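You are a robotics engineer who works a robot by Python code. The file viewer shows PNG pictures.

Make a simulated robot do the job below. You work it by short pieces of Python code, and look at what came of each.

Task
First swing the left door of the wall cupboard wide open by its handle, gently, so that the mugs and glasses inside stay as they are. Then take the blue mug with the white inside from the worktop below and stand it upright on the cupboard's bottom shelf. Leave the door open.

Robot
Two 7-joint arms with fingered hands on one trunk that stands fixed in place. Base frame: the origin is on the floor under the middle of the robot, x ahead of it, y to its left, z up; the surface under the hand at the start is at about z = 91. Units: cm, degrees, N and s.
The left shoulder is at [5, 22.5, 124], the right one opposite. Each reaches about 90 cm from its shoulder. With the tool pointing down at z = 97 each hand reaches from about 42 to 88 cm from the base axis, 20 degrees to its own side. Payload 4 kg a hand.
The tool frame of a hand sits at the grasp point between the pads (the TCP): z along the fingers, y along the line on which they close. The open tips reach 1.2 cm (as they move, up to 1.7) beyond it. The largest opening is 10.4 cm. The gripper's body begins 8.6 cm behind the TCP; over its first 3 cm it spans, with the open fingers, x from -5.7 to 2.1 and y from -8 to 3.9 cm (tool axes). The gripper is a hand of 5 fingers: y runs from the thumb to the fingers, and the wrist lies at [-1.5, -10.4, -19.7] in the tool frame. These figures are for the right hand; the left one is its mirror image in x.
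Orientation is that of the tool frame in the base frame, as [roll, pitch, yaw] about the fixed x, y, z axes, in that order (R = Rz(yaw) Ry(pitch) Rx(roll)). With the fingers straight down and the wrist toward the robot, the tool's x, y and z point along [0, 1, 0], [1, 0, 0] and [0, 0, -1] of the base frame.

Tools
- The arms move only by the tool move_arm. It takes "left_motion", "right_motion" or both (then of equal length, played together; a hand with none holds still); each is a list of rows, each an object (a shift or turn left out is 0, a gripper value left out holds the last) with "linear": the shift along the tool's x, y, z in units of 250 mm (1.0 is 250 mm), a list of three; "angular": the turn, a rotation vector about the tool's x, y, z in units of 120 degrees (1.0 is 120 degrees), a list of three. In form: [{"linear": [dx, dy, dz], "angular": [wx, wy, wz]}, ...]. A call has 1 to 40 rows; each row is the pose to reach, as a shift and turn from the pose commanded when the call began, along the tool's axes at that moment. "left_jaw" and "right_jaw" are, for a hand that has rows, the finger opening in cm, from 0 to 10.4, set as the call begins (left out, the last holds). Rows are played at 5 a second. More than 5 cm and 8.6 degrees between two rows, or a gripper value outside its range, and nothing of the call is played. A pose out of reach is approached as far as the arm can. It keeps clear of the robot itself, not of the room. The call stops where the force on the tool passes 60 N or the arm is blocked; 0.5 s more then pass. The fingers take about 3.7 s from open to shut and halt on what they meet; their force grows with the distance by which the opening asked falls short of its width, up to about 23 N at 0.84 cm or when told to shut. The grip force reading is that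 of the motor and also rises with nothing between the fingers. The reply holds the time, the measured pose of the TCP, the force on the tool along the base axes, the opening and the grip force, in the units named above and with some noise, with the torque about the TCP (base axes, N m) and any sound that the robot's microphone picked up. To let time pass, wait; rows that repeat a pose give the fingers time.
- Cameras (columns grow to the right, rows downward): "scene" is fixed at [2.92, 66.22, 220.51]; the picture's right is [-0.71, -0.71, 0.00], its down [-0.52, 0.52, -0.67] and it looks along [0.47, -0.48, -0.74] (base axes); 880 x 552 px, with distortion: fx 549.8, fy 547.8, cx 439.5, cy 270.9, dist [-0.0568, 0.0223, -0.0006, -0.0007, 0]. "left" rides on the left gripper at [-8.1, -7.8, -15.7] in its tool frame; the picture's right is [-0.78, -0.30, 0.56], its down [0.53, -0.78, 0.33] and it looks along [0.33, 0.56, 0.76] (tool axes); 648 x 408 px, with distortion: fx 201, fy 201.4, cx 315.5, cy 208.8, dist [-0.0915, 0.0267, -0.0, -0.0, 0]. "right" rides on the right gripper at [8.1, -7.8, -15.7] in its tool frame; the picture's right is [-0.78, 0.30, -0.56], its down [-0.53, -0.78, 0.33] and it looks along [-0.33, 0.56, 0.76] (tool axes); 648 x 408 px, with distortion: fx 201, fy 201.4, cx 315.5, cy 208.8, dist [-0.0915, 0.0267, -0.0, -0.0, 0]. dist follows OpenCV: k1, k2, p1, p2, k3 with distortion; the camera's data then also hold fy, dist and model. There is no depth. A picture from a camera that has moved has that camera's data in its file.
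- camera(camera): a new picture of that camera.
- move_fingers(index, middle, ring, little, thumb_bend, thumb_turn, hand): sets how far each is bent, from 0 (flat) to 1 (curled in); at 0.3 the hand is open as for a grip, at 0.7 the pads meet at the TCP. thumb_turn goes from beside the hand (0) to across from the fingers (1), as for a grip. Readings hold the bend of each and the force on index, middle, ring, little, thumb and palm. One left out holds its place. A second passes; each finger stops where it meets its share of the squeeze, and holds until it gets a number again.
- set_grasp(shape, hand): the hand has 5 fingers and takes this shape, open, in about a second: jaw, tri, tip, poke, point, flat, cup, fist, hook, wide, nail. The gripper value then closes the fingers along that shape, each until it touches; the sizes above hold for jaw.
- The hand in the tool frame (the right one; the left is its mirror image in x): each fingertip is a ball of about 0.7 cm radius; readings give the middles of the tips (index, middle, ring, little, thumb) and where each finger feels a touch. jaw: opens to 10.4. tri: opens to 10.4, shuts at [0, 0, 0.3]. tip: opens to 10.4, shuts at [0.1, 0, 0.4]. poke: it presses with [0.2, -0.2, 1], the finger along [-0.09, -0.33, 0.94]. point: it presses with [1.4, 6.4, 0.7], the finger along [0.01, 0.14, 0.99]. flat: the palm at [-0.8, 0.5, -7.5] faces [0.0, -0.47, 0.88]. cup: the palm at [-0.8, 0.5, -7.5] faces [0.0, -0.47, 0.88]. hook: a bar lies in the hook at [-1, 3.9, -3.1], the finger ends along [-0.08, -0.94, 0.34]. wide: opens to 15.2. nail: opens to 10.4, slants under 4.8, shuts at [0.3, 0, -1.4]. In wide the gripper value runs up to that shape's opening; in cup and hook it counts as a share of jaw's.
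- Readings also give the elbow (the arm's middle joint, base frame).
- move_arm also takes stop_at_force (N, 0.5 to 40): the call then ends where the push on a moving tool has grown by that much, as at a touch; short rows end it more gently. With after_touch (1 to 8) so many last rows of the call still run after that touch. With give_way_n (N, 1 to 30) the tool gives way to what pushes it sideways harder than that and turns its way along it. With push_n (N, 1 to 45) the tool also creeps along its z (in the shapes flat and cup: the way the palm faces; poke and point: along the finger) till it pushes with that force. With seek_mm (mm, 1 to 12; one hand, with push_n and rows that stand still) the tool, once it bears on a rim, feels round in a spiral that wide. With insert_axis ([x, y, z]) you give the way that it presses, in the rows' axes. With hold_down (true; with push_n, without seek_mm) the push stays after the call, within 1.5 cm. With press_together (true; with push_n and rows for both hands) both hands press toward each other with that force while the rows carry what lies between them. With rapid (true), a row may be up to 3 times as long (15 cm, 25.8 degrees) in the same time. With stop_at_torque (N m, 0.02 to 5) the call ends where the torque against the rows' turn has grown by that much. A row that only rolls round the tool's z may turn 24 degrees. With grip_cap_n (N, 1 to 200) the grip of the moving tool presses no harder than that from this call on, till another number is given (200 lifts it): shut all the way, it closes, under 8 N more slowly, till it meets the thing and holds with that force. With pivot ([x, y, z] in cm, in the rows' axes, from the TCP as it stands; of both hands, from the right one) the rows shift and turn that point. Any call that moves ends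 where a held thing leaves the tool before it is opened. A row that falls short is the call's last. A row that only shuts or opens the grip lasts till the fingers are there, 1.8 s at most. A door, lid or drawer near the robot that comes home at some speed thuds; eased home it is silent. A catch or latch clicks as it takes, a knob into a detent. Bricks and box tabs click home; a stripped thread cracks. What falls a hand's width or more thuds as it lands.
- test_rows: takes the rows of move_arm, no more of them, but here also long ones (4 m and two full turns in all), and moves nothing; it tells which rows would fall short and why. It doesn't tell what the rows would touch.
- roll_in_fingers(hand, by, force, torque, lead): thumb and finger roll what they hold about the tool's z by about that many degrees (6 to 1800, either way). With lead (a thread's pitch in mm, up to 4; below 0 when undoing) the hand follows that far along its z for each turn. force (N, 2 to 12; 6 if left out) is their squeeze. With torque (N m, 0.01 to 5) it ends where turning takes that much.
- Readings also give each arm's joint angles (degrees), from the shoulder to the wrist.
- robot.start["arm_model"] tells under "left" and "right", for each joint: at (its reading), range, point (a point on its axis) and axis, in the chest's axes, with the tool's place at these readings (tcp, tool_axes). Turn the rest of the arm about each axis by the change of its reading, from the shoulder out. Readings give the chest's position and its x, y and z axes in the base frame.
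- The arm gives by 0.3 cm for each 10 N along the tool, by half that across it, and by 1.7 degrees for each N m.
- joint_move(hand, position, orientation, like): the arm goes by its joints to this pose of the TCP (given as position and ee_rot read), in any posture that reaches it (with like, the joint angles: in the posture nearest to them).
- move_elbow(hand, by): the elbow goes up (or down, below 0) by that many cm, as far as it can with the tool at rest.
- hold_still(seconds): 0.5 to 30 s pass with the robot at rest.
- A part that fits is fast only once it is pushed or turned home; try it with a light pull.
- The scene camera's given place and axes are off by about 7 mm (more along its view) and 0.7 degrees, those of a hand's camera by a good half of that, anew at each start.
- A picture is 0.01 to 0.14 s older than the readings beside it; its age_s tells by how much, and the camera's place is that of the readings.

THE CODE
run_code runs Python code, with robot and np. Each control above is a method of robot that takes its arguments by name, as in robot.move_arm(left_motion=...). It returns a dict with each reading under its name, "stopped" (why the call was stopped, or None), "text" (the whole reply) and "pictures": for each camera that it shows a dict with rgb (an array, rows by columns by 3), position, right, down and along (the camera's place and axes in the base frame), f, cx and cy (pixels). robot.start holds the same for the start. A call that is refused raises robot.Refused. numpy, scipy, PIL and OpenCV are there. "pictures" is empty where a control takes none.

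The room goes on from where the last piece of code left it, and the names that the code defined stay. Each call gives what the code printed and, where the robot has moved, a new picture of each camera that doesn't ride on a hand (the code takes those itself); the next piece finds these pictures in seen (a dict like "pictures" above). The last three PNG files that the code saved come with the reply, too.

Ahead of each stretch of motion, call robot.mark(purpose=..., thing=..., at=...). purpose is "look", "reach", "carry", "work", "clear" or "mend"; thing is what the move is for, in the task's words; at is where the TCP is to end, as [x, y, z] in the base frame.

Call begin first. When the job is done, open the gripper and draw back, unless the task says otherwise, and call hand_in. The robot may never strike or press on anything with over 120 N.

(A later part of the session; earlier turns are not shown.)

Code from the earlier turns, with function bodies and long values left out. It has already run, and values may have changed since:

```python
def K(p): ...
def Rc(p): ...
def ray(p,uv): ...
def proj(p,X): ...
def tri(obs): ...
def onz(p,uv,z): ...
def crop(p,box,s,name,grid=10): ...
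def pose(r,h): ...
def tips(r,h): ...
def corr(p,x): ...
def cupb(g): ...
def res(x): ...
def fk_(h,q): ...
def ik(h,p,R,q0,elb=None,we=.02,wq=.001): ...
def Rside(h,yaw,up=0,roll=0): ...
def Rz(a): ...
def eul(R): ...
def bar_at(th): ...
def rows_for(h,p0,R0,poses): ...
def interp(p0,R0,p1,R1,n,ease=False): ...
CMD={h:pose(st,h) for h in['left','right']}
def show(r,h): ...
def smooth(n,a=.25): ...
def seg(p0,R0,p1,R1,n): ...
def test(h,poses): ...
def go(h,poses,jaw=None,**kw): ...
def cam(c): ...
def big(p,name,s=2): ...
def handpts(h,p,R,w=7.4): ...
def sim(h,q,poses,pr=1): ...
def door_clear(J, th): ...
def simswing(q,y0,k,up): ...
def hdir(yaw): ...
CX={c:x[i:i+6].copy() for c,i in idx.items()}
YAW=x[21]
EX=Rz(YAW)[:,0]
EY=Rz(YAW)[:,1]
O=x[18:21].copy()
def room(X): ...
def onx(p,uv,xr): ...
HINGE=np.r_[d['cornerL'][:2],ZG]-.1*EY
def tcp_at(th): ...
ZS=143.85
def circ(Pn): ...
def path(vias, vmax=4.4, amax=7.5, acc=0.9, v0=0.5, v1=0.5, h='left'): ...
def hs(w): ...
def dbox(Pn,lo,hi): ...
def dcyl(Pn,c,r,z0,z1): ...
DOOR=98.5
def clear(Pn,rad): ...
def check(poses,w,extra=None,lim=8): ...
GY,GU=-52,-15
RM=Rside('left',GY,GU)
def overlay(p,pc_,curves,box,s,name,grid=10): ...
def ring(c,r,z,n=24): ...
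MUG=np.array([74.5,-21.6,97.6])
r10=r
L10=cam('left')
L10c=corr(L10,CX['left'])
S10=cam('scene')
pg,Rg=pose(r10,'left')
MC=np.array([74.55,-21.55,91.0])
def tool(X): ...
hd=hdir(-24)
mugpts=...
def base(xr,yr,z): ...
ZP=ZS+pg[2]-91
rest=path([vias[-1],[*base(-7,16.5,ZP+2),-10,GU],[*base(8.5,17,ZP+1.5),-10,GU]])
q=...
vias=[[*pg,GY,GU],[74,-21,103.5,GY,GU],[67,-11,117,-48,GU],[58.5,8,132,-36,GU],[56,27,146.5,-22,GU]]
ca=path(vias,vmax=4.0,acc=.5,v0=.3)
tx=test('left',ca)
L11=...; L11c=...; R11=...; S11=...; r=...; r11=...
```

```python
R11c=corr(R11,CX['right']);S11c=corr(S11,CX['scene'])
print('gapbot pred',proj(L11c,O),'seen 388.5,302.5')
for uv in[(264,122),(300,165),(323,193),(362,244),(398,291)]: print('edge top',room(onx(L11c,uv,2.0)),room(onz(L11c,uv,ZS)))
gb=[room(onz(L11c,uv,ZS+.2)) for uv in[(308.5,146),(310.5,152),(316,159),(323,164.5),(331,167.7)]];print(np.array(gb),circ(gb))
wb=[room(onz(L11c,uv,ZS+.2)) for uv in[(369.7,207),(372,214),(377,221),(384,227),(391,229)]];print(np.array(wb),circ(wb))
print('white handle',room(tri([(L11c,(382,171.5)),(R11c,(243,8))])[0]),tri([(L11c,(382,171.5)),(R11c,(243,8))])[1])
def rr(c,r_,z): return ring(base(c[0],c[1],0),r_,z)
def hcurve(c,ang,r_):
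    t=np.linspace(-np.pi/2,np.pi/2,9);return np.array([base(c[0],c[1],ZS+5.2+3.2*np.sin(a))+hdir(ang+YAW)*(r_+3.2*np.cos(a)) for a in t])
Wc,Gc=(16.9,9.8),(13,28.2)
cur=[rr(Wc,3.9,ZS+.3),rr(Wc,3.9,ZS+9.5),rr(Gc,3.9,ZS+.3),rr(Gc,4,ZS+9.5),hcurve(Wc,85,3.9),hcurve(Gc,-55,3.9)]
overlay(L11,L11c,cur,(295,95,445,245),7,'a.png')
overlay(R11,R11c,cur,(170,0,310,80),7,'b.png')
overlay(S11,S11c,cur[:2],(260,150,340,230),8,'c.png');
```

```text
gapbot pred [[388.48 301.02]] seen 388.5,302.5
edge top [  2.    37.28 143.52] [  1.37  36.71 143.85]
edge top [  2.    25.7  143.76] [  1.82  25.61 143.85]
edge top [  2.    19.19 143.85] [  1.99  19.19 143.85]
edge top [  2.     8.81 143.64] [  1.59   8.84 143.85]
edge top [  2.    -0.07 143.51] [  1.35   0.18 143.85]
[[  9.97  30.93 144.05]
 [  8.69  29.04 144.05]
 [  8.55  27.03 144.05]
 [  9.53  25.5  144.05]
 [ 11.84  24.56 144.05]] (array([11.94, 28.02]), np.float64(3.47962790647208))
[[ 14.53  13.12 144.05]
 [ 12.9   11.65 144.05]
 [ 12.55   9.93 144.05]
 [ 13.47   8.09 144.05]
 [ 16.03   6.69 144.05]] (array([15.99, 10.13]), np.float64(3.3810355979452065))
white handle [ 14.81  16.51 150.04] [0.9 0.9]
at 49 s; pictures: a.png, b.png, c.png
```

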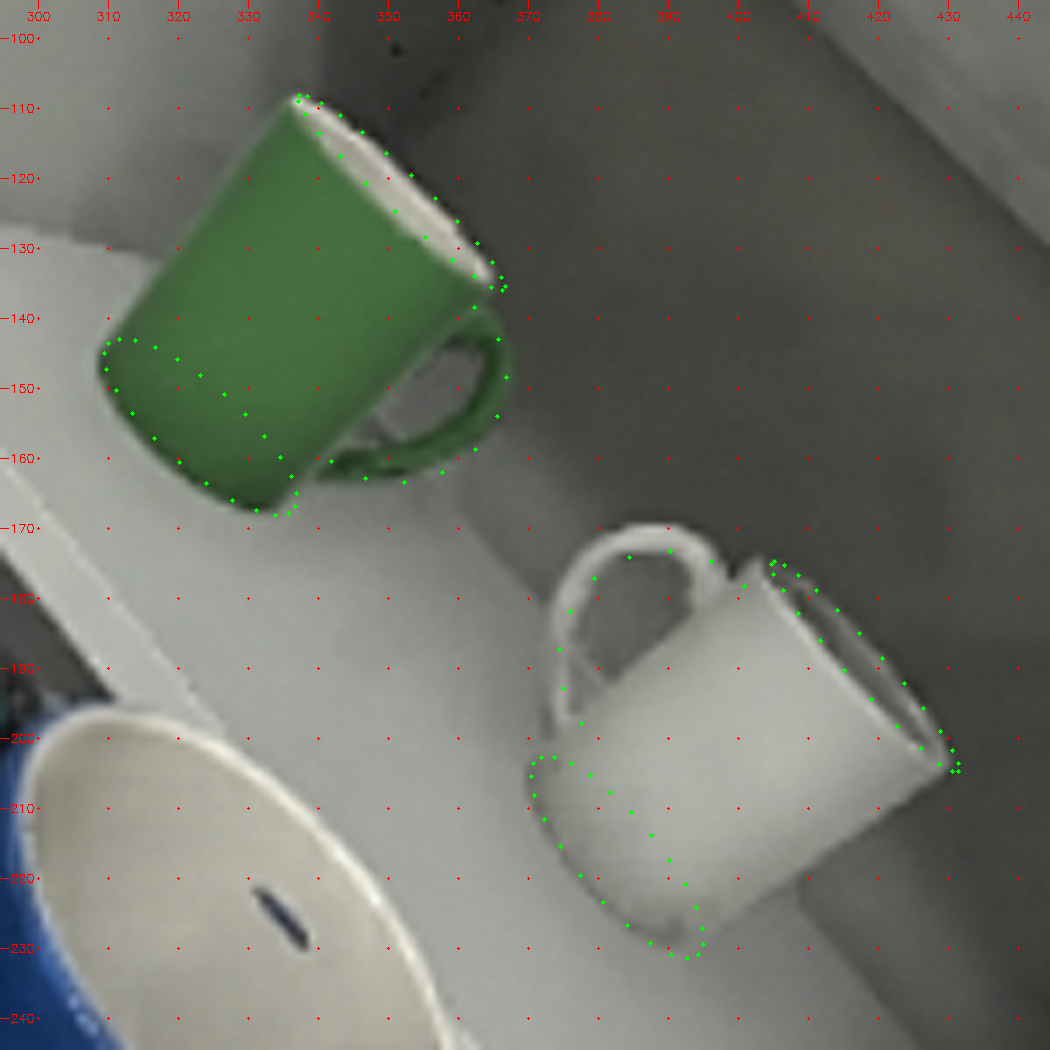

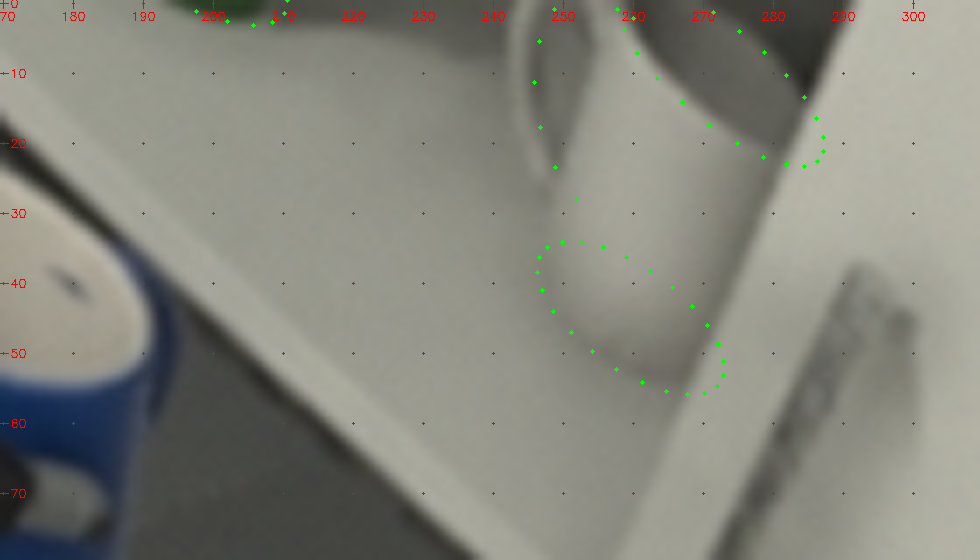

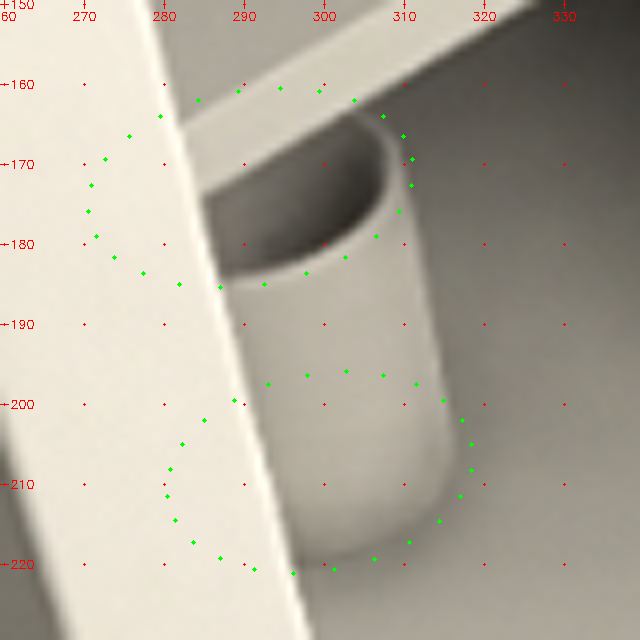

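```python
INS={'white':((16.8,10.0),3.9),'green':((12.7,28.1),4.0)}
for j,s in enumerate((4.8,5.9,7.0)):
    INS['wh%d'%j]=((16.6+s*np.cos(np.radians(92)),10+s*np.sin(np.radians(92))),.8)
    INS['gh%d'%j]=((12.7+s*np.cos(np.radians(-58)),28.1+s*np.sin(np.radians(-58))),.8)
off=tool(MC)[0]
def place_pose(xr,yr,yaw,dz=0):
    R=Rside('left',yaw,GU);return base(xr,yr,ZS+dz)-R@off,R
for xr in(7.5,8,8.5,9):
    out=[]
    for yr in np.arange(12,20.1,.5):
        for yaw in range(-25,21,5):
            p,R=place_pose(xr,yr,yaw);H=np.vstack([hs(10.0),mugpts])
            c=clear(p+H[:,:3]@R.T,H[:,3]);c.pop('shelf');k=min(c,key=c.get);out.append((round(float(c[k]),2),float(yr),yaw,k))
    out.sort(reverse=True);print(xr,out[:6])
crop(S11,(340,235,450,335),8,'a.png')
pm,Rm=pose(r11,'left')
overlay(S11,S11c,[pm+mugpts[:,:3]@Rm.T],(340,235,450,335),8,'a.png')
overlay(R11,R11c,[pm+mugpts[:,:3]@Rm.T],(115,5,215,105),8,'b.png');
```

```text
7.5 [(2.8, 16.0, 10, 'wh2'), (2.68, 16.0, 15, 'white'), (2.67, 15.0, 15, 'white'), (2.66, 15.5, 15, 'white'), (2.62, 16.5, 15, 'gh1'), (2.56, 16.5, 10, 'gh2')]
8 [(2.42, 16.0, 10, 'wh2'), (2.2, 16.5, 15, 'gh2'), (2.18, 16.0, 15, 'white'), (2.17, 15.0, 15, 'white'), (2.16, 15.5, 15, 'white'), (2.14, 16.5, 10, 'gh2')]
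8.5 [(2.06, 16.0, 10, 'wh2'), (1.79, 16.5, 5, 'green'), (1.75, 16.5, 15, 'white'), (1.74, 16.5, 10, 'gh2'), (1.71, 15.5, 10, 'wh2'), (1.68, 16.0, 15, 'white')]
9 [(1.65, 16.0, 10, 'white'), (1.56, 16.5, 5, 'green'), (1.37, 16.5, 10, 'gh2'), (1.35, 15.5, 10, 'wh2'), (1.25, 16.5, 15, 'white'), (1.23, 14.5, 15, 'white')]
at 49 s; pictures: a.png, b.png
```

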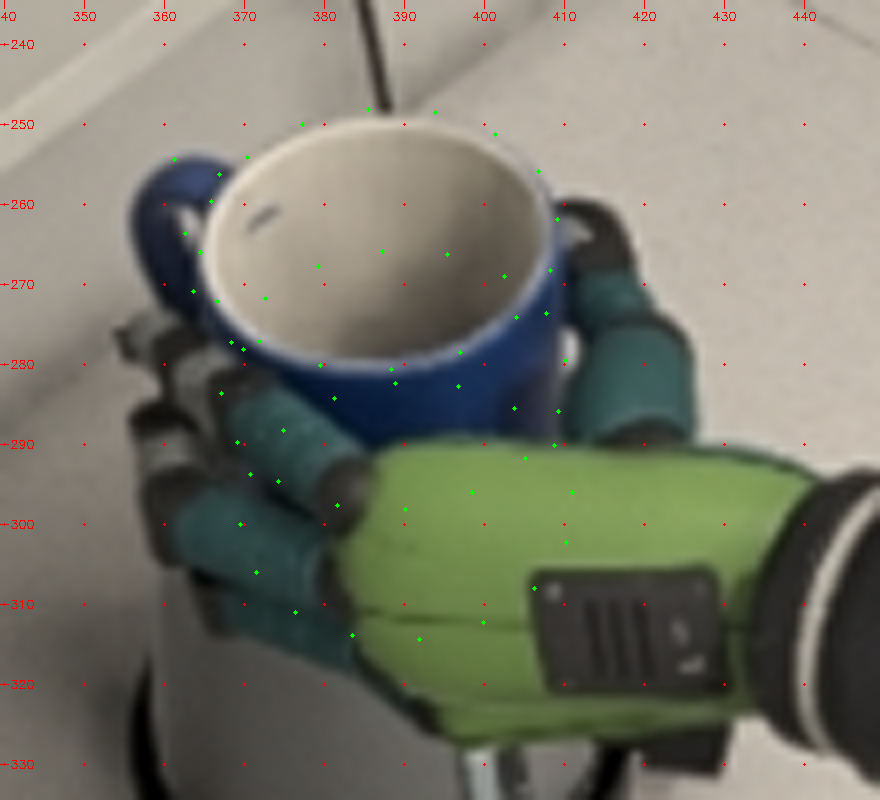

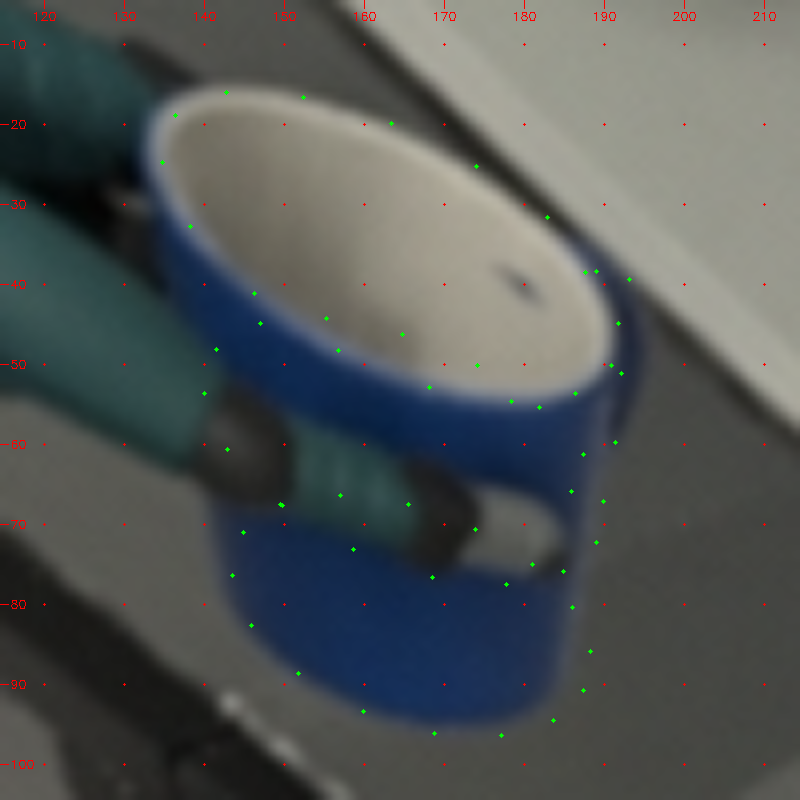

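```python
hd=hdir(-21)
mugpts=np.vstack([np.c_[tool(np.vstack([ring(MC,3.87,z,16) for z in(91,95.7,100.4)])),np.zeros(48)],np.c_[tool([MC+hd*7.1+[0,0,z] for z in(4,5.5,7)]+[MC+hd*5.3+[0,0,z] for z in(2,8)]),np.full(5,.7)]])
PY=8
PP,RP=place_pose(8.3,16.0,PY);print(PP)
pc=CMD['left'][0]
vias=[[*pc,-22,GU],[*base(-8.5,14.6,ZP+.6),-18,GU],[*base(-3,15.7,ZP+2),-9,GU],[*base(4.5,16,ZP+1.7),4,GU],[*(PP+[0,0,1.1]),PY,GU]]
ins=path(vias,vmax=2.2,amax=3.5,acc=.3,v0=.3,v1=.25);print(len(ins))
check(ins,8.2);check(ins,8,mugpts)
outv=[[*PP,PY,GU],[*(PP-6*hdir(PY-2)+[0,0,.8]),PY-4,GU],[*(PP-12*hdir(PY-2)+[0,0,1]),-10,-10],[*(PP-24*hdir(PY-2)+[0,0,-3]),-25,5]]
outp=path(outv,vmax=3,amax=5,acc=.4,v0=.3,v1=.3)
check(outp,10)
print(test('left',ins+[(PP,RP)]+outp))
q=np.array(r11['left_joint angles'])
for i,(p,R) in enumerate(ins+outp):
    q,e=ik('left',p,R,q,wq=.01)
    if i%2==0: J=fk_('left',q)[2];print(i,p,q.round(0),round(e,2),J[3].round(0),round(door_clear(J,DOOR),1))
```

```text
[ 75.28  32.15 150.49]
17
{'rdoor': (5.4, 16), 'rbar': (5.9, 16), 'shelf': (2.8, 16), 'mid': (4.0, 16), 'white': (2.7, 16), 'green': (3.2, 16), 'wh0': (6.1, 16), 'gh0': (5.3, 16), 'wh1': (6.6, 16), 'gh1': (5.5, 16), 'wh2': (6.6, 16), 'gh2': (5.8, 16)}
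{'shelf': (1.1, 16), 'white': (2.6, 16), 'green': (3.5, 15), 'wh0': (3.6, 16), 'gh0': (2.7, 16), 'wh1': (3.2, 16), 'gh1': (2.0, 16), 'wh2': (2.2, 16), 'gh2': (1.6, 16)}
{'rdoor': (5.7, 0), 'rbar': (6.3, 0), 'shelf': (1.8, 0), 'mid': (4.8, 0), 'white': (3.0, 0), 'green': (2.7, 0), 'wh0': (6.9, 0), 'gh0': (5.4, 0), 'wh1': (7.5, 0), 'gh1': (5.8, 0), 'wh2': (7.5, 0), 'gh2': (6.3, 0)}
every row is in reach
left fingertips at the last pose, as now bent (base frame): [[54.0, 33.9, 148.2], [53.8, 33.2, 146.5], [53.6, 33.4, 144.8], [52.5, 34.0, 143.3], [50.0, 25.6, 147.6]]
0 [ 56.09  27.18 146.89] [  95.   49.  -43.  116.   36. -104.  130.] 0.0 [ 29.  48. 128.] 17.3
2 [ 56.55  27.88 148.41] [  97.   48.  -43.  113.   36. -104.  128.] 0.0 [ 29.  48. 128.] 16.9
4 [ 57.79  29.06 150.72] [ 100.   46.  -44.  107.   34. -103.  126.] 0.0 [ 30.  47. 130.] 16.4
6 [ 61.2   30.36 152.2 ] [ 103.   42.  -48.   99.   28. -103.  125.] 0.0 [ 31.  45. 131.] 16.8
8 [ 65.16  31.09 152.47] [ 104.   37.  -53.   90.   21. -102.  127.] 0.0 [ 33.  42. 132.] 17.9
10 [ 68.75  31.5  152.33] [ 106.   32.  -57.   80.   15. -101.  129.] 0.0 [ 34.  40. 133.] 19.7
12 [ 72.06  31.84 152.1 ] [107.  27. -59.  70.  11. -98. 131.] 0.0 [ 35.  37. 134.] 21.8
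14 [ 74.24  32.05 151.77] [107.  24. -61.  63.   9. -96. 132.] 0.0 [ 36.  35. 135.] 23.2
16 [ 75.28  32.15 151.59] [107.  22. -61.  59.   8. -94. 132.] 0.0 [ 36.  34. 135.] 24.0
18 [ 73.96  32.01 150.7 ] [106.  25. -61.  65.   9. -97. 133.] 0.0 [ 36.  36. 134.] 23.0
20 [ 71.15  31.72 151.11] [ 106.   28.  -60.   73.   11. -101.  132.] 0.0 [ 35.  38. 134.] 21.4
22 [ 67.19  31.3  151.39] [ 104.   34.  -56.   85.   15. -103.  131.] 0.0 [ 34.  41. 132.] 19.2
24 [ 64.01  30.97 151.49] [101.  41. -51.  97.  21. -99. 130.] 0.0 [ 32.  44. 130.] 17.7
26 [ 59.2   30.46 150.83] [ 96.  49. -45. 110.  27. -96. 133.] 0.0 [ 29.  48. 128.] 16.9
28 [ 55.18  30.04 149.31] [ 90.  56. -40. 121.  30. -92. 139.] 0.0 [ 26.  51. 126.] 17.0
30 [ 52.61  29.77 148.09] [ 85.  61. -37. 127.  31. -89. 144.] 0.0 [ 23.  52. 124.] 17.2
32 [ 51.42  29.64 147.49] [ 83.  63. -36. 130.  31. -87. 146.] 0.0 [ 22.  53. 124.] 17.4
at 49 s; pictures: scene
```

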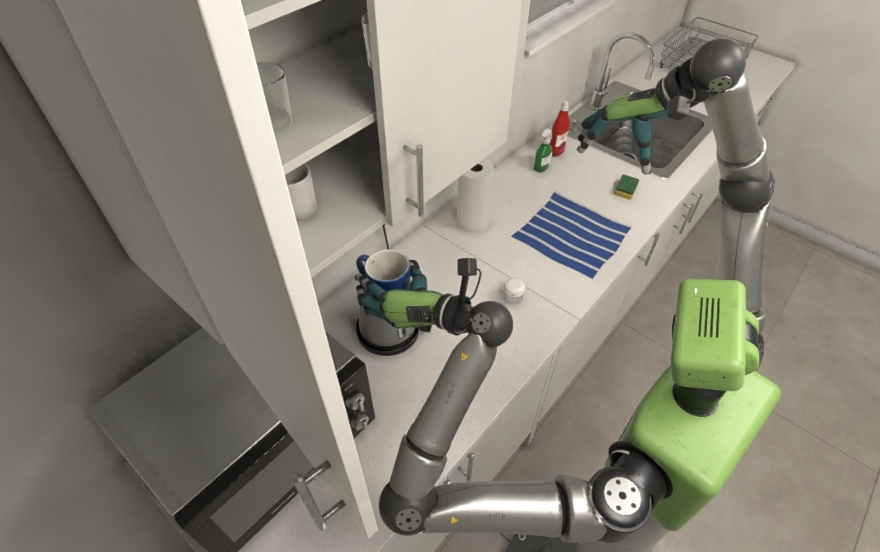

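```python
PY=7
PP,RP=place_pose(8.1,15.9,PY)
vias[-1]=[*(PP+[0,0,1.0]),PY,GU]
ins=path(vias,vmax=2.2,amax=3.5,acc=.3,v0=.3,v1=.25);check(ins,8,mugpts)
robot.mark(purpose='carry',thing='blue mug with the white inside',at=[float(v) for v in PP])
r=go('left',ins);r12=r
L12=cam('left');L12c=corr(L12,CX['left']);S12=cam('scene');R12=cam('right')
big(L12,'left.png');crop(R12,(130,0,310,120),6,'b.png');crop(S12,(260,140,420,320),5,'c.png');
```

```text
{'shelf': (1.0, 16), 'white': (2.7, 16), 'green': (3.6, 14), 'wh0': (3.8, 16), 'gh0': (2.9, 16), 'wh1': (3.1, 16), 'gh1': (2.2, 16), 'wh2': (2.2, 16), 'gh2': (1.8, 16)}
t 52.6 stopped None
  position [75.4, 31.91, 151.56]
  ee_rot [-179.6, 75.0, -172.6]
  wrist_force [-0.2, 0.2, -2.2]
  wrist_torque [-0.03, 0.01, -0.03]
  width 7.75
  gripper_force 20.3
  finger forces [10.0, 7.0, 1.3, 0.0, 18.7, 0.0]
  joint angles [107.1, 22.6, -60.7, 59.9, 8.8, -93.7, 132.0]
  elbow [36.1, 34.67, 134.88]
  ["left joints allow a turn about the tool's z of: [220.0, -60.0]"]
  err [ 0.31 -0.12  0.07] [-0.1  -0.01  0.01]
at 53 s; pictures: scene, left.png, b.png, c.png
```

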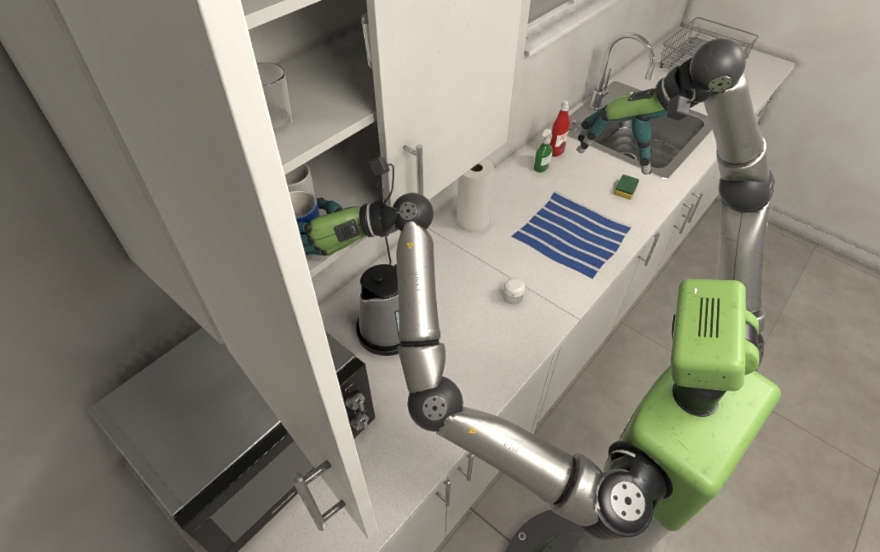

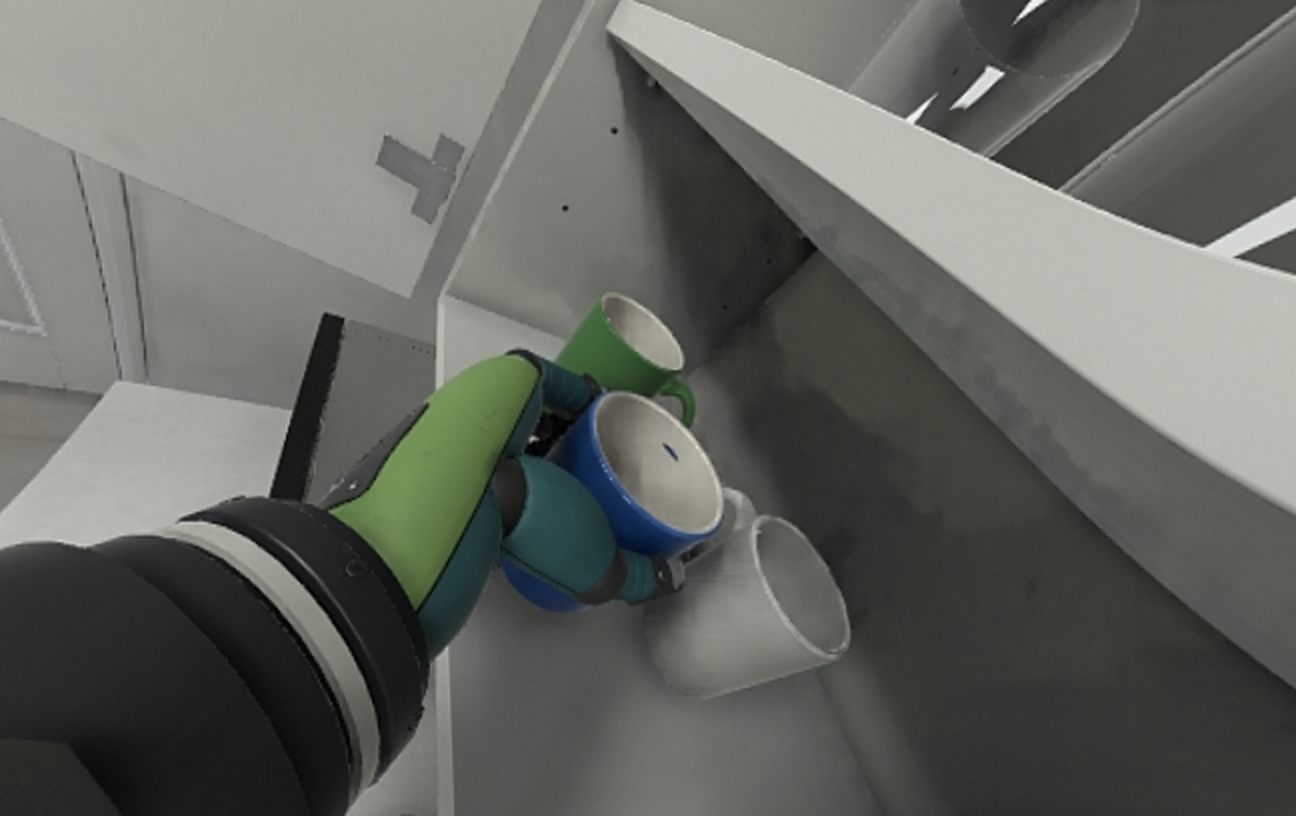

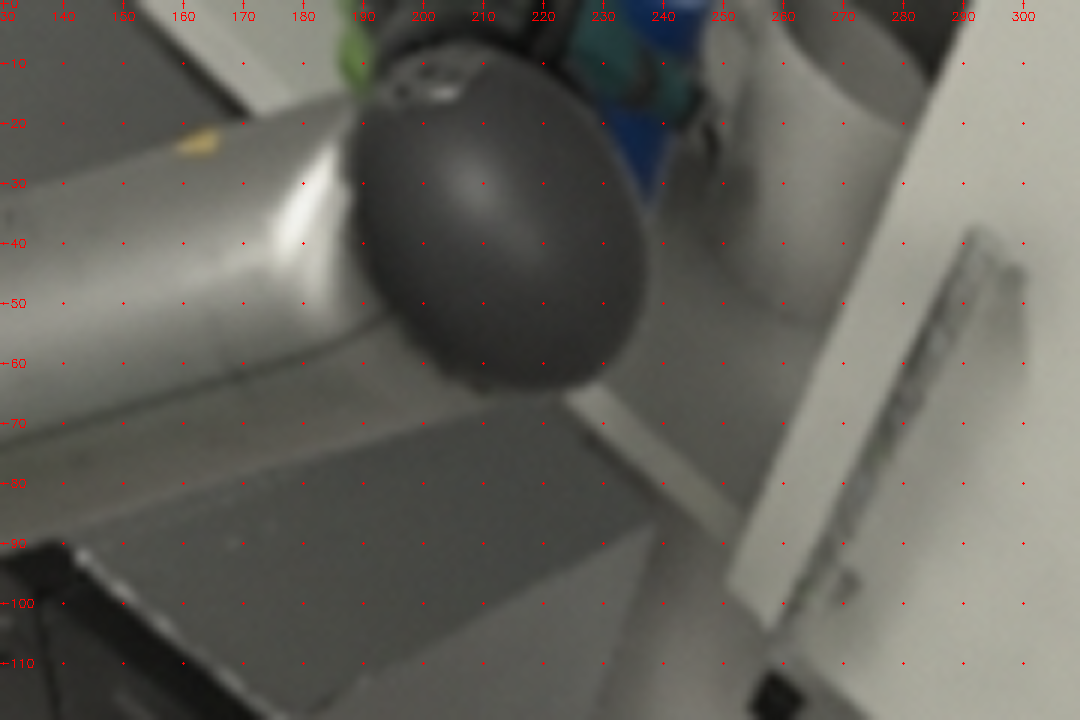

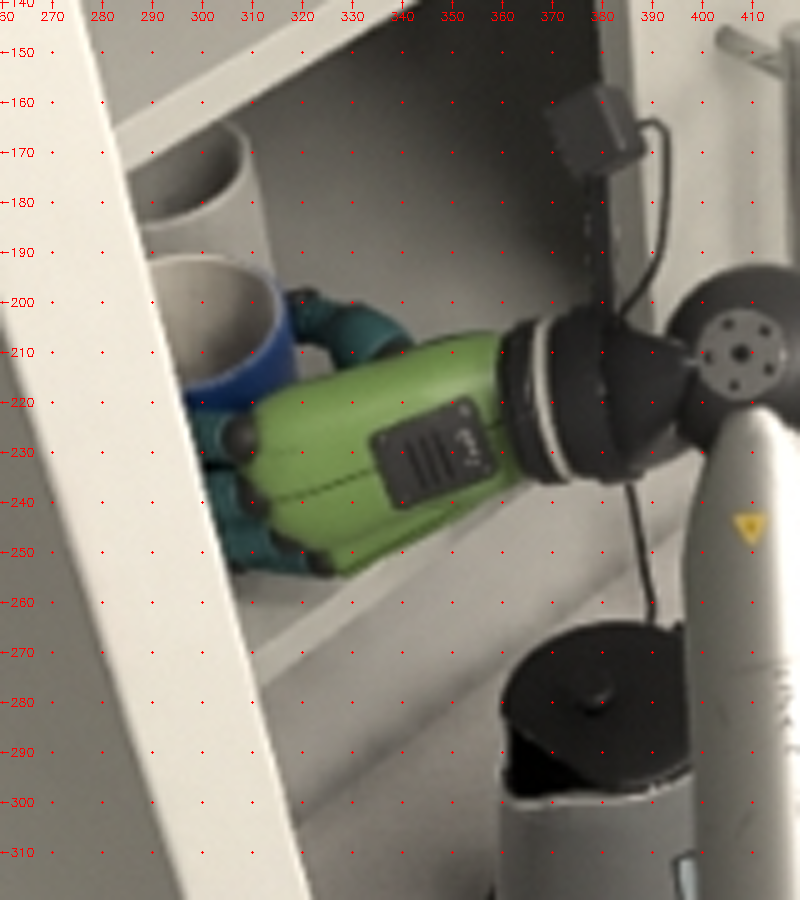

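```python
print([room(onz(L12c,uv,ZS)) for uv in[(222.5,150),(224.5,330),(227,405)]])
pc,Rcur=CMD['left']
r=go('left',[(pc-np.array([0,0,z]),Rcur) for z in[.25,.5,.7,.85,1.0,1.12,1.24,1.36,1.48,1.6,1.72,1.84]],stop_at_force=4);r13=r
print(r.get('left_touch'))
L13=cam('left');crop(L13,(215,130,445,360),4,'a.png');
```

```text
[array([  2.14,  37.25, 143.85]), array([  2.21,  10.93, 143.85]), array([  2.21,   5.8 , 143.85])]
t 54.8 stopped stopped in row 8 (left hand): the force on the tool changed by as much as was asked; the commanded pose now lies on the row's line, as far along as the tool got
  position [75.09, 31.98, 150.51]
  ee_rot [179.9, 75.0, -173.4]
  wrist_force [-0.5, -0.1, 0.1]
  wrist_torque [0.02, -0.08, 0.0]
  width 7.77
  gripper_force 20.2
  finger forces [10.6, 6.9, 1.1, 0.0, 18.9, 0.1]
  joint angles [105.7, 23.6, -60.4, 62.3, 8.4, -94.4, 132.6]
  elbow [36.09, 35.01, 133.63]
  ["left joints allow a turn about the tool's z of: [230.0, -70.0]", "stopped in row 8 (left hand): the force on the tool changed by as much as was asked; the commanded pose now lies on the row's line, as far along as the tool got"]
  err [-0.   -0.05  0.86] [ 0.03  0.   -0.3 ]
[[-0.87, 3.8, -2.04], [1.04, 3.98, 0.26], [2.72, 3.77, 0.05], None, [0.04, -3.74, 0.08]]
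at 55 s; pictures: scene, a.png
```

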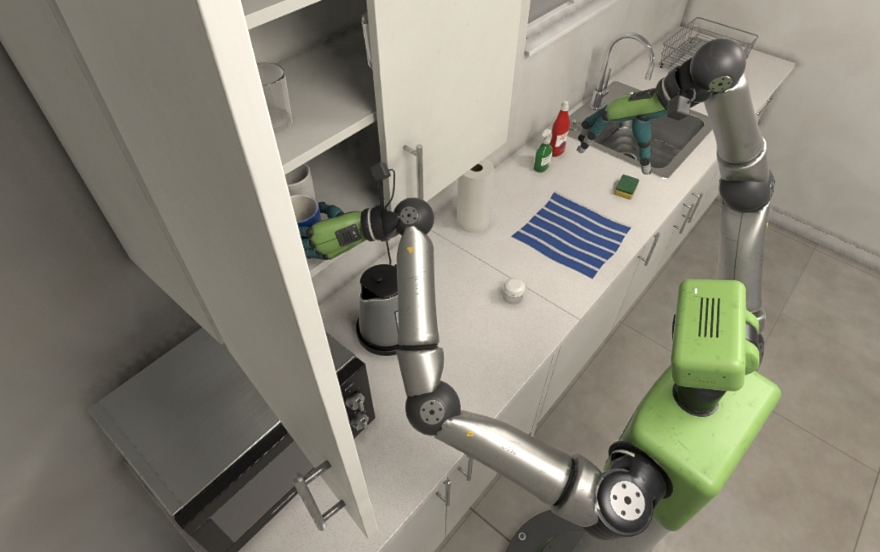

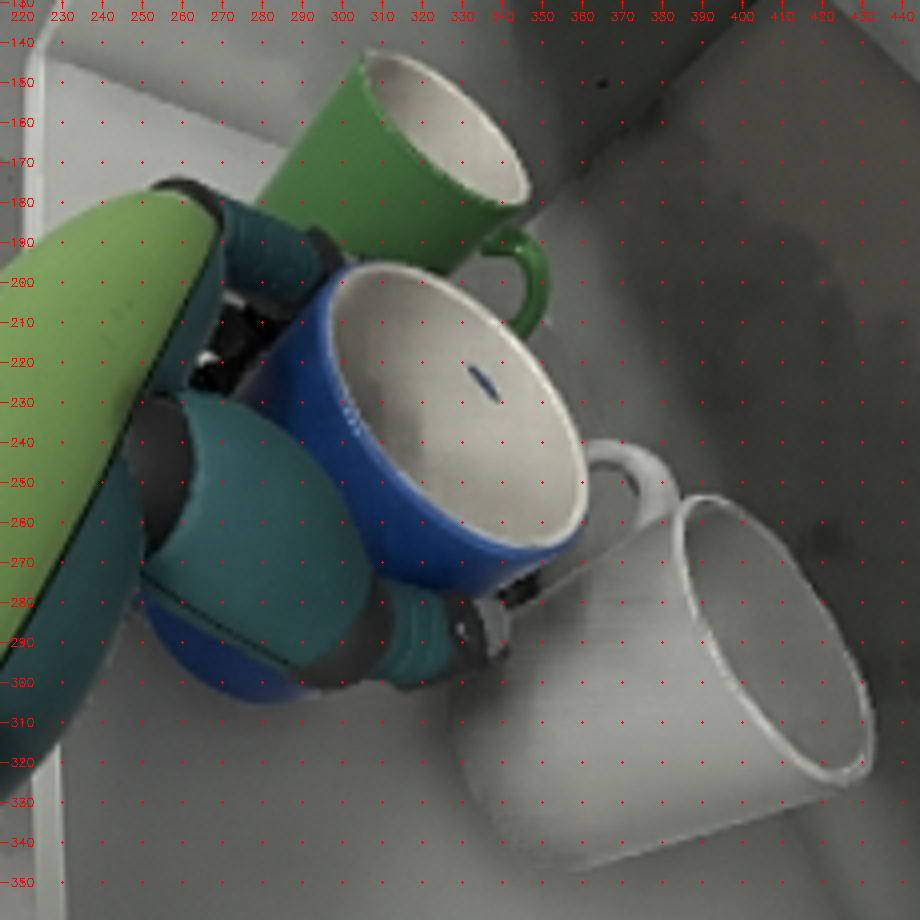

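```python
pc=CMD['left'][0];CMD['left']=(pc,Rside('left',PY-.3,GU))
outv=[[*pc,PY-.3,GU],[*(pc-6*hdir(PY)+[0,0,.7]),PY-3,GU],[*(pc-12*hdir(PY)+[0,0,1]),-8,-11],[*(pc-24*hdir(PY)+[0,0,-3]),-25,0]]
robot.mark(purpose='clear',thing='blue mug with the white inside',at=[float(v) for v in outv[-1][:3]])
r=go('left',[CMD['left']]*4,jaw=10.4)
print(r.get('left_touch'),r['left_fingertips'])
L14=cam('left');crop(L14,(215,130,445,360),4,'a.png');
outp=path(outv,vmax=3,amax=5,acc=.4,v0=.3,v1=.3);check(outp,10.4);print(test('left',outp))
mc=pc+CMD['left'][1]@off;print('mug',mc,room(mc))
print([round(float((dcyl(p+np.array(r['left_fingertips'])@R.T,mc[:2],3.9,ZS,ZS+9.5)-.75).min()),2) for p,R in outp])
```

```text
t 57.0 stopped None
  position [75.22, 31.91, 150.62]
  ee_rot [179.9, 74.9, -173.4]
  wrist_force [0.3, 0.4, 0.1]
  wrist_torque [0.0, 0.02, -0.01]
  width 9.52
  gripper_force 0.0
  finger forces [0.0, 0.0, 0.1, 0.0, 0.0, 0.0]
  joint angles [105.8, 23.5, -60.4, 62.0, 8.4, -94.3, 132.6]
  elbow [36.46, 34.75, 134.15]
  ["left joints allow a turn about the tool's z of: [230.0, -70.0]"]
  err [ 0.13 -0.07  0.11] [ 0.01  0.1  -0.  ]
None [[-0.57, 5.93, 0.15], [1.05, 5.9, 0.46], [2.77, 5.98, 0.02], [4.32, 5.8, -1.96], [-0.05, -5.91, 0.1]]
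{'rdoor': (6.0, 0), 'rbar': (6.7, 0), 'shelf': (1.8, 0), 'mid': (5.2, 0), 'white': (3.3, 0), 'green': (2.7, 0), 'wh0': (7.4, 0), 'gh0': (5.5, 0), 'gh1': (5.8, 0), 'wh2': (7.6, 0), 'gh2': (6.3, 0)}
every row is in reach
left fingertips at the last pose, as now bent (base frame): [[54.0, 34.1, 148.2], [54.2, 34.1, 146.5], [53.9, 34.3, 144.8], [52.0, 34.9, 143.3], [48.9, 23.4, 147.6]]
mug [ 74.66  31.88 143.87] [  8.09  15.85 143.87]
[1.21, 1.26, 1.54, 2.06, 3.01, 4.27, 5.26, 6.41, 8.18, 9.99, 11.63, 13.01, 14.14, 15.01, 15.62, 15.97]
at 58 s; pictures: scene, a.png
```

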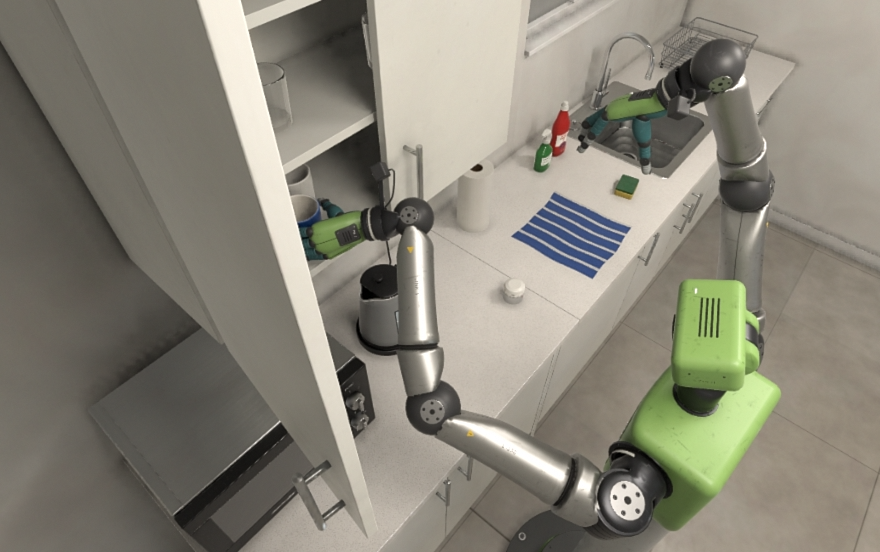

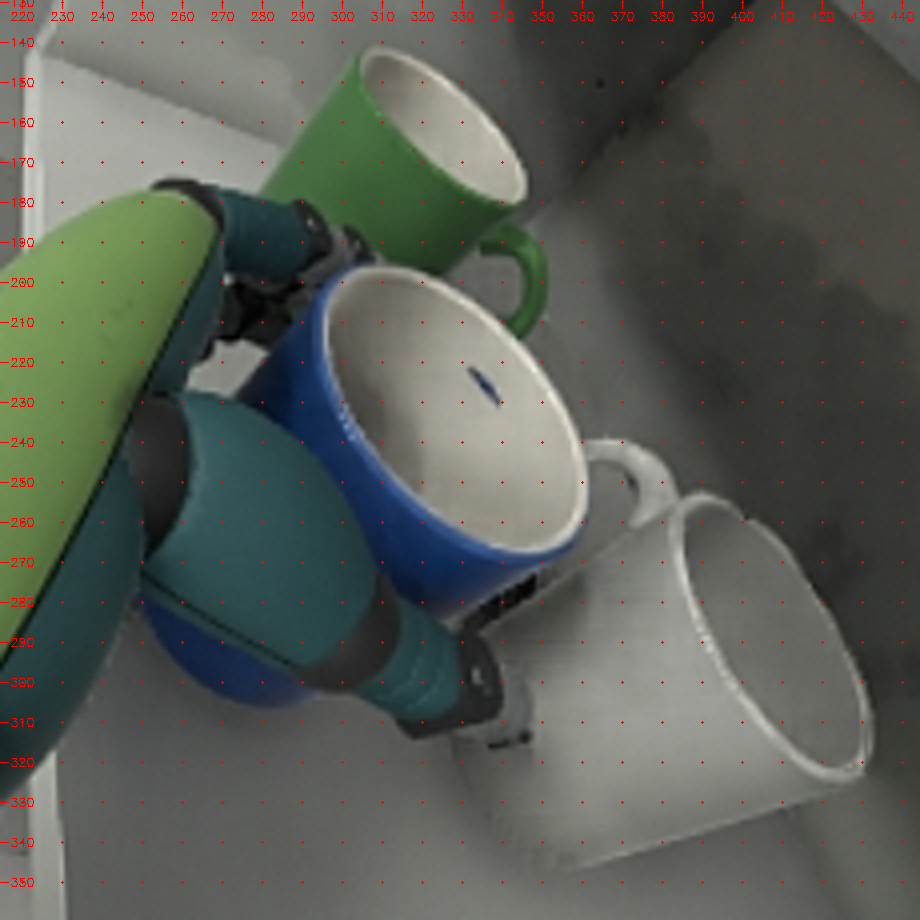

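```python
r=go('left',outp)
L15=cam('left');L15c=corr(L15,CX['left']);R15=cam('right');S15=cam('scene');S15c=corr(S15,CX['scene'])
big(L15,'left.png')
overlay(L15,L15c,[ring(mc,3.9,ZS+9.4),ring(mc,3.75,ZS+.2),rr(Wc,3.9,ZS+9.5),rr(Gc,4,ZS+9.5)],(200,90,460,330),4,'a.png',20)
crop(R15,(130,0,310,120),6,'b.png')
e=onz(S15c,(367.5,538),O[2])-HINGE;print('door angle',np.degrees(np.arctan2(-e@EX,-e@EY)),np.linalg.norm(e[:2]))
```

```text
t 63.1 stopped None
  position [51.33, 28.85, 147.5]
  ee_rot [177.7, 89.8, 153.2]
  wrist_force [0.8, 0.7, 0.4]
  wrist_torque [0.02, 0.02, 0.01]
  width 9.52
  gripper_force 0.0
  finger forces [0.0, 0.0, 0.0, 0.0, 0.1, 0.1]
  joint angles [85.4, 58.7, -34.3, 128.8, 33.6, -93.9, 140.2]
  elbow [24.29, 51.84, 123.9]
  ["left joints allow a turn about the tool's z of: [100.0, -50.0]"]
  err [ 0.06 -0.21 -0.01] [0.09 0.18 0.5 ]
door angle 98.42470160937972 39.469531379168764
at 63 s; pictures: scene, left.png, a.png, b.png
```

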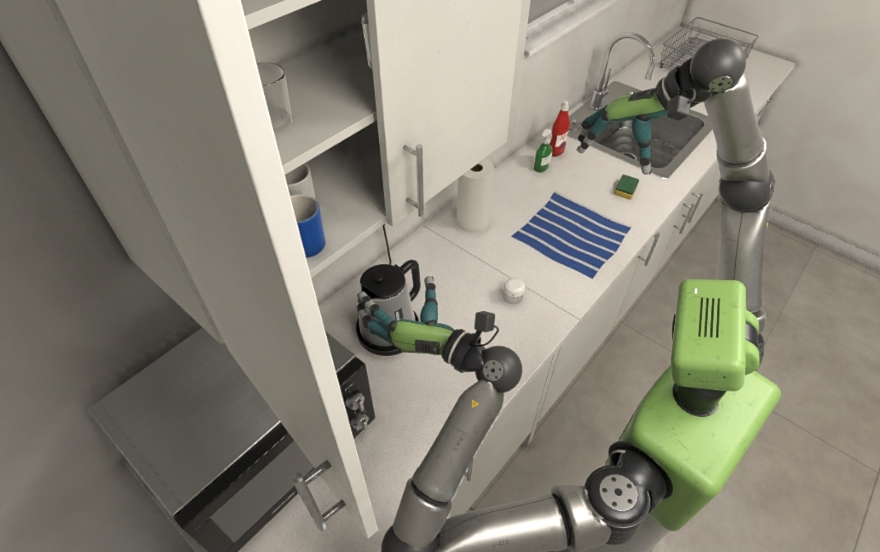

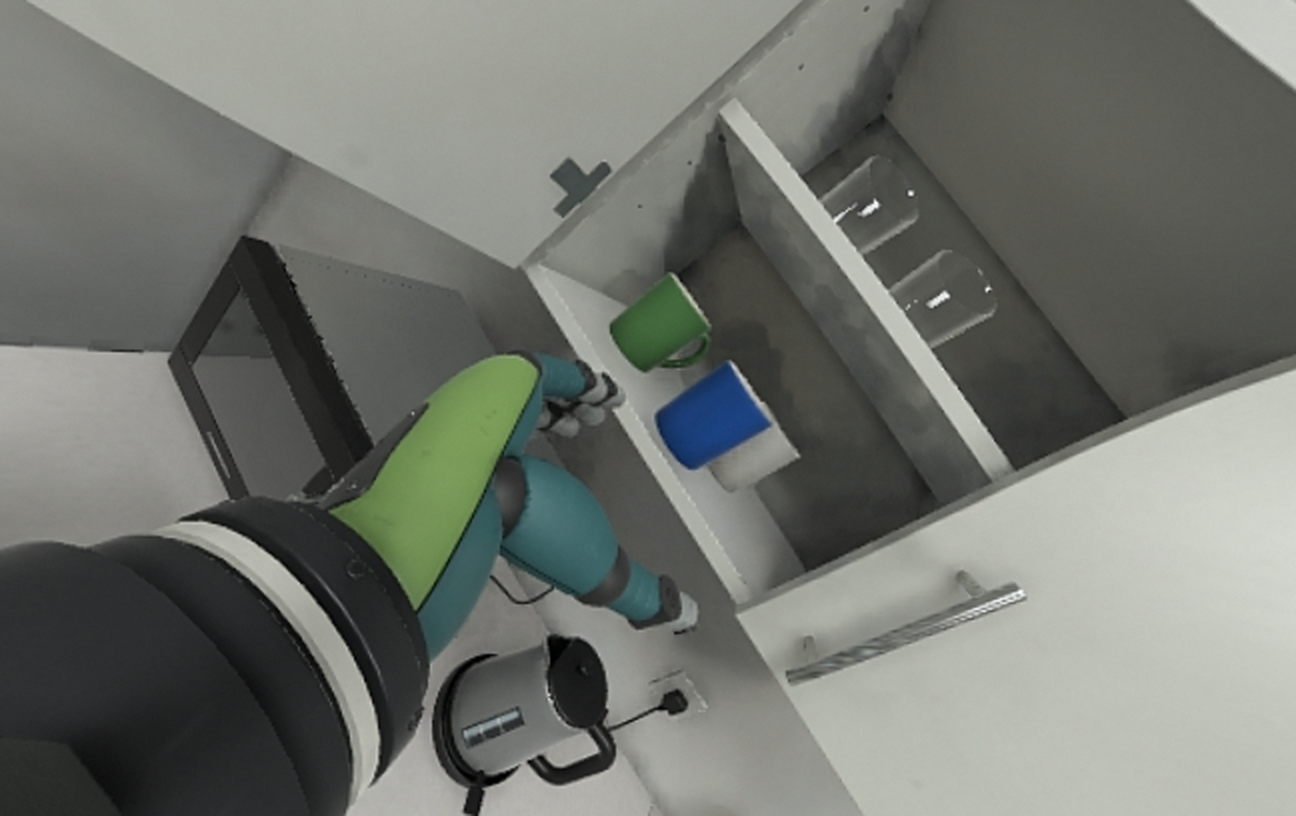

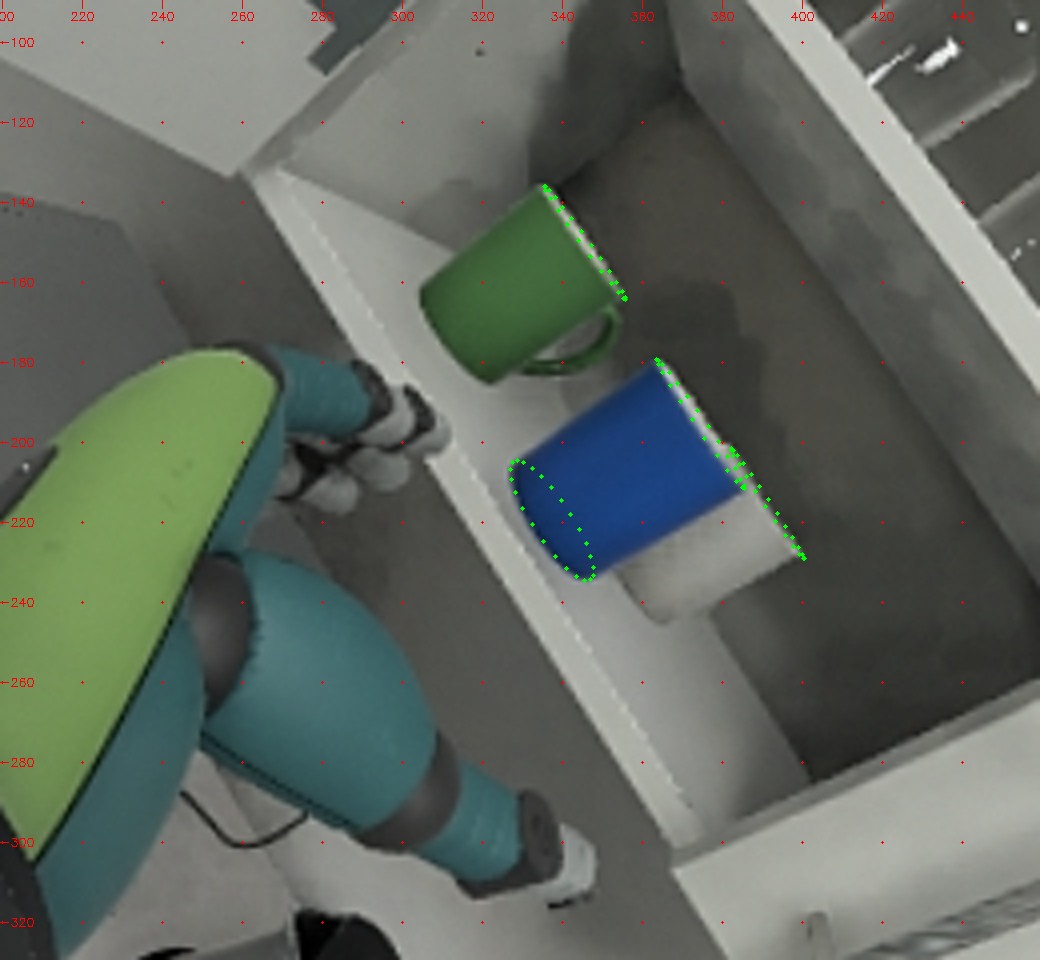

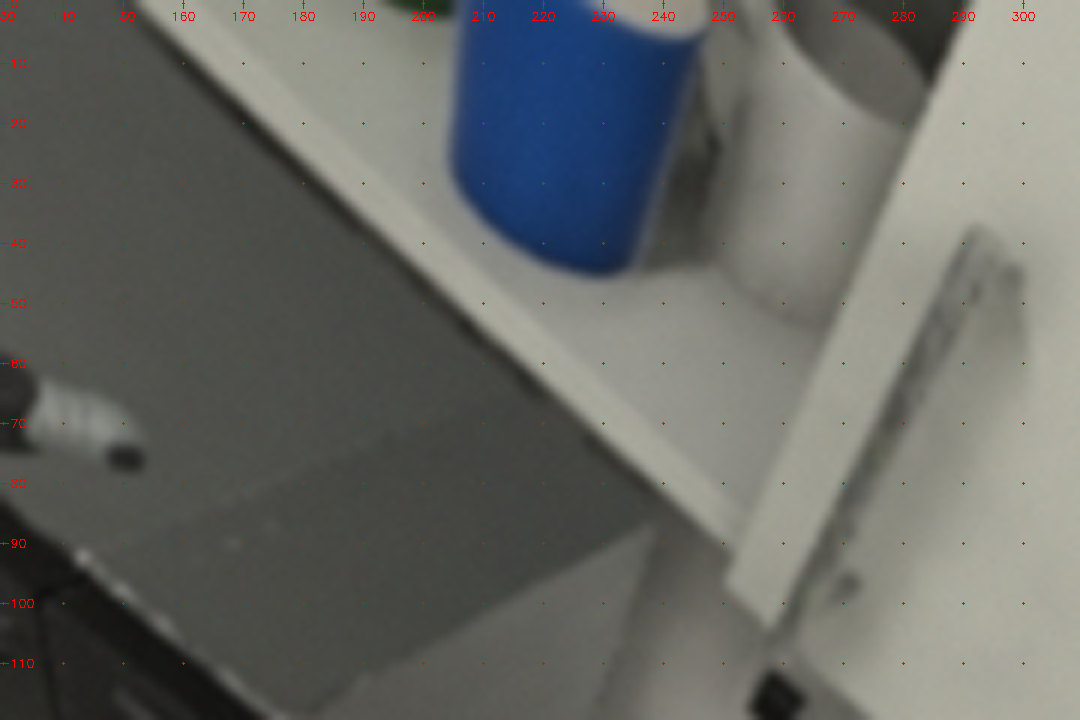

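Request:
hand_in()

```text
Handed in.
```

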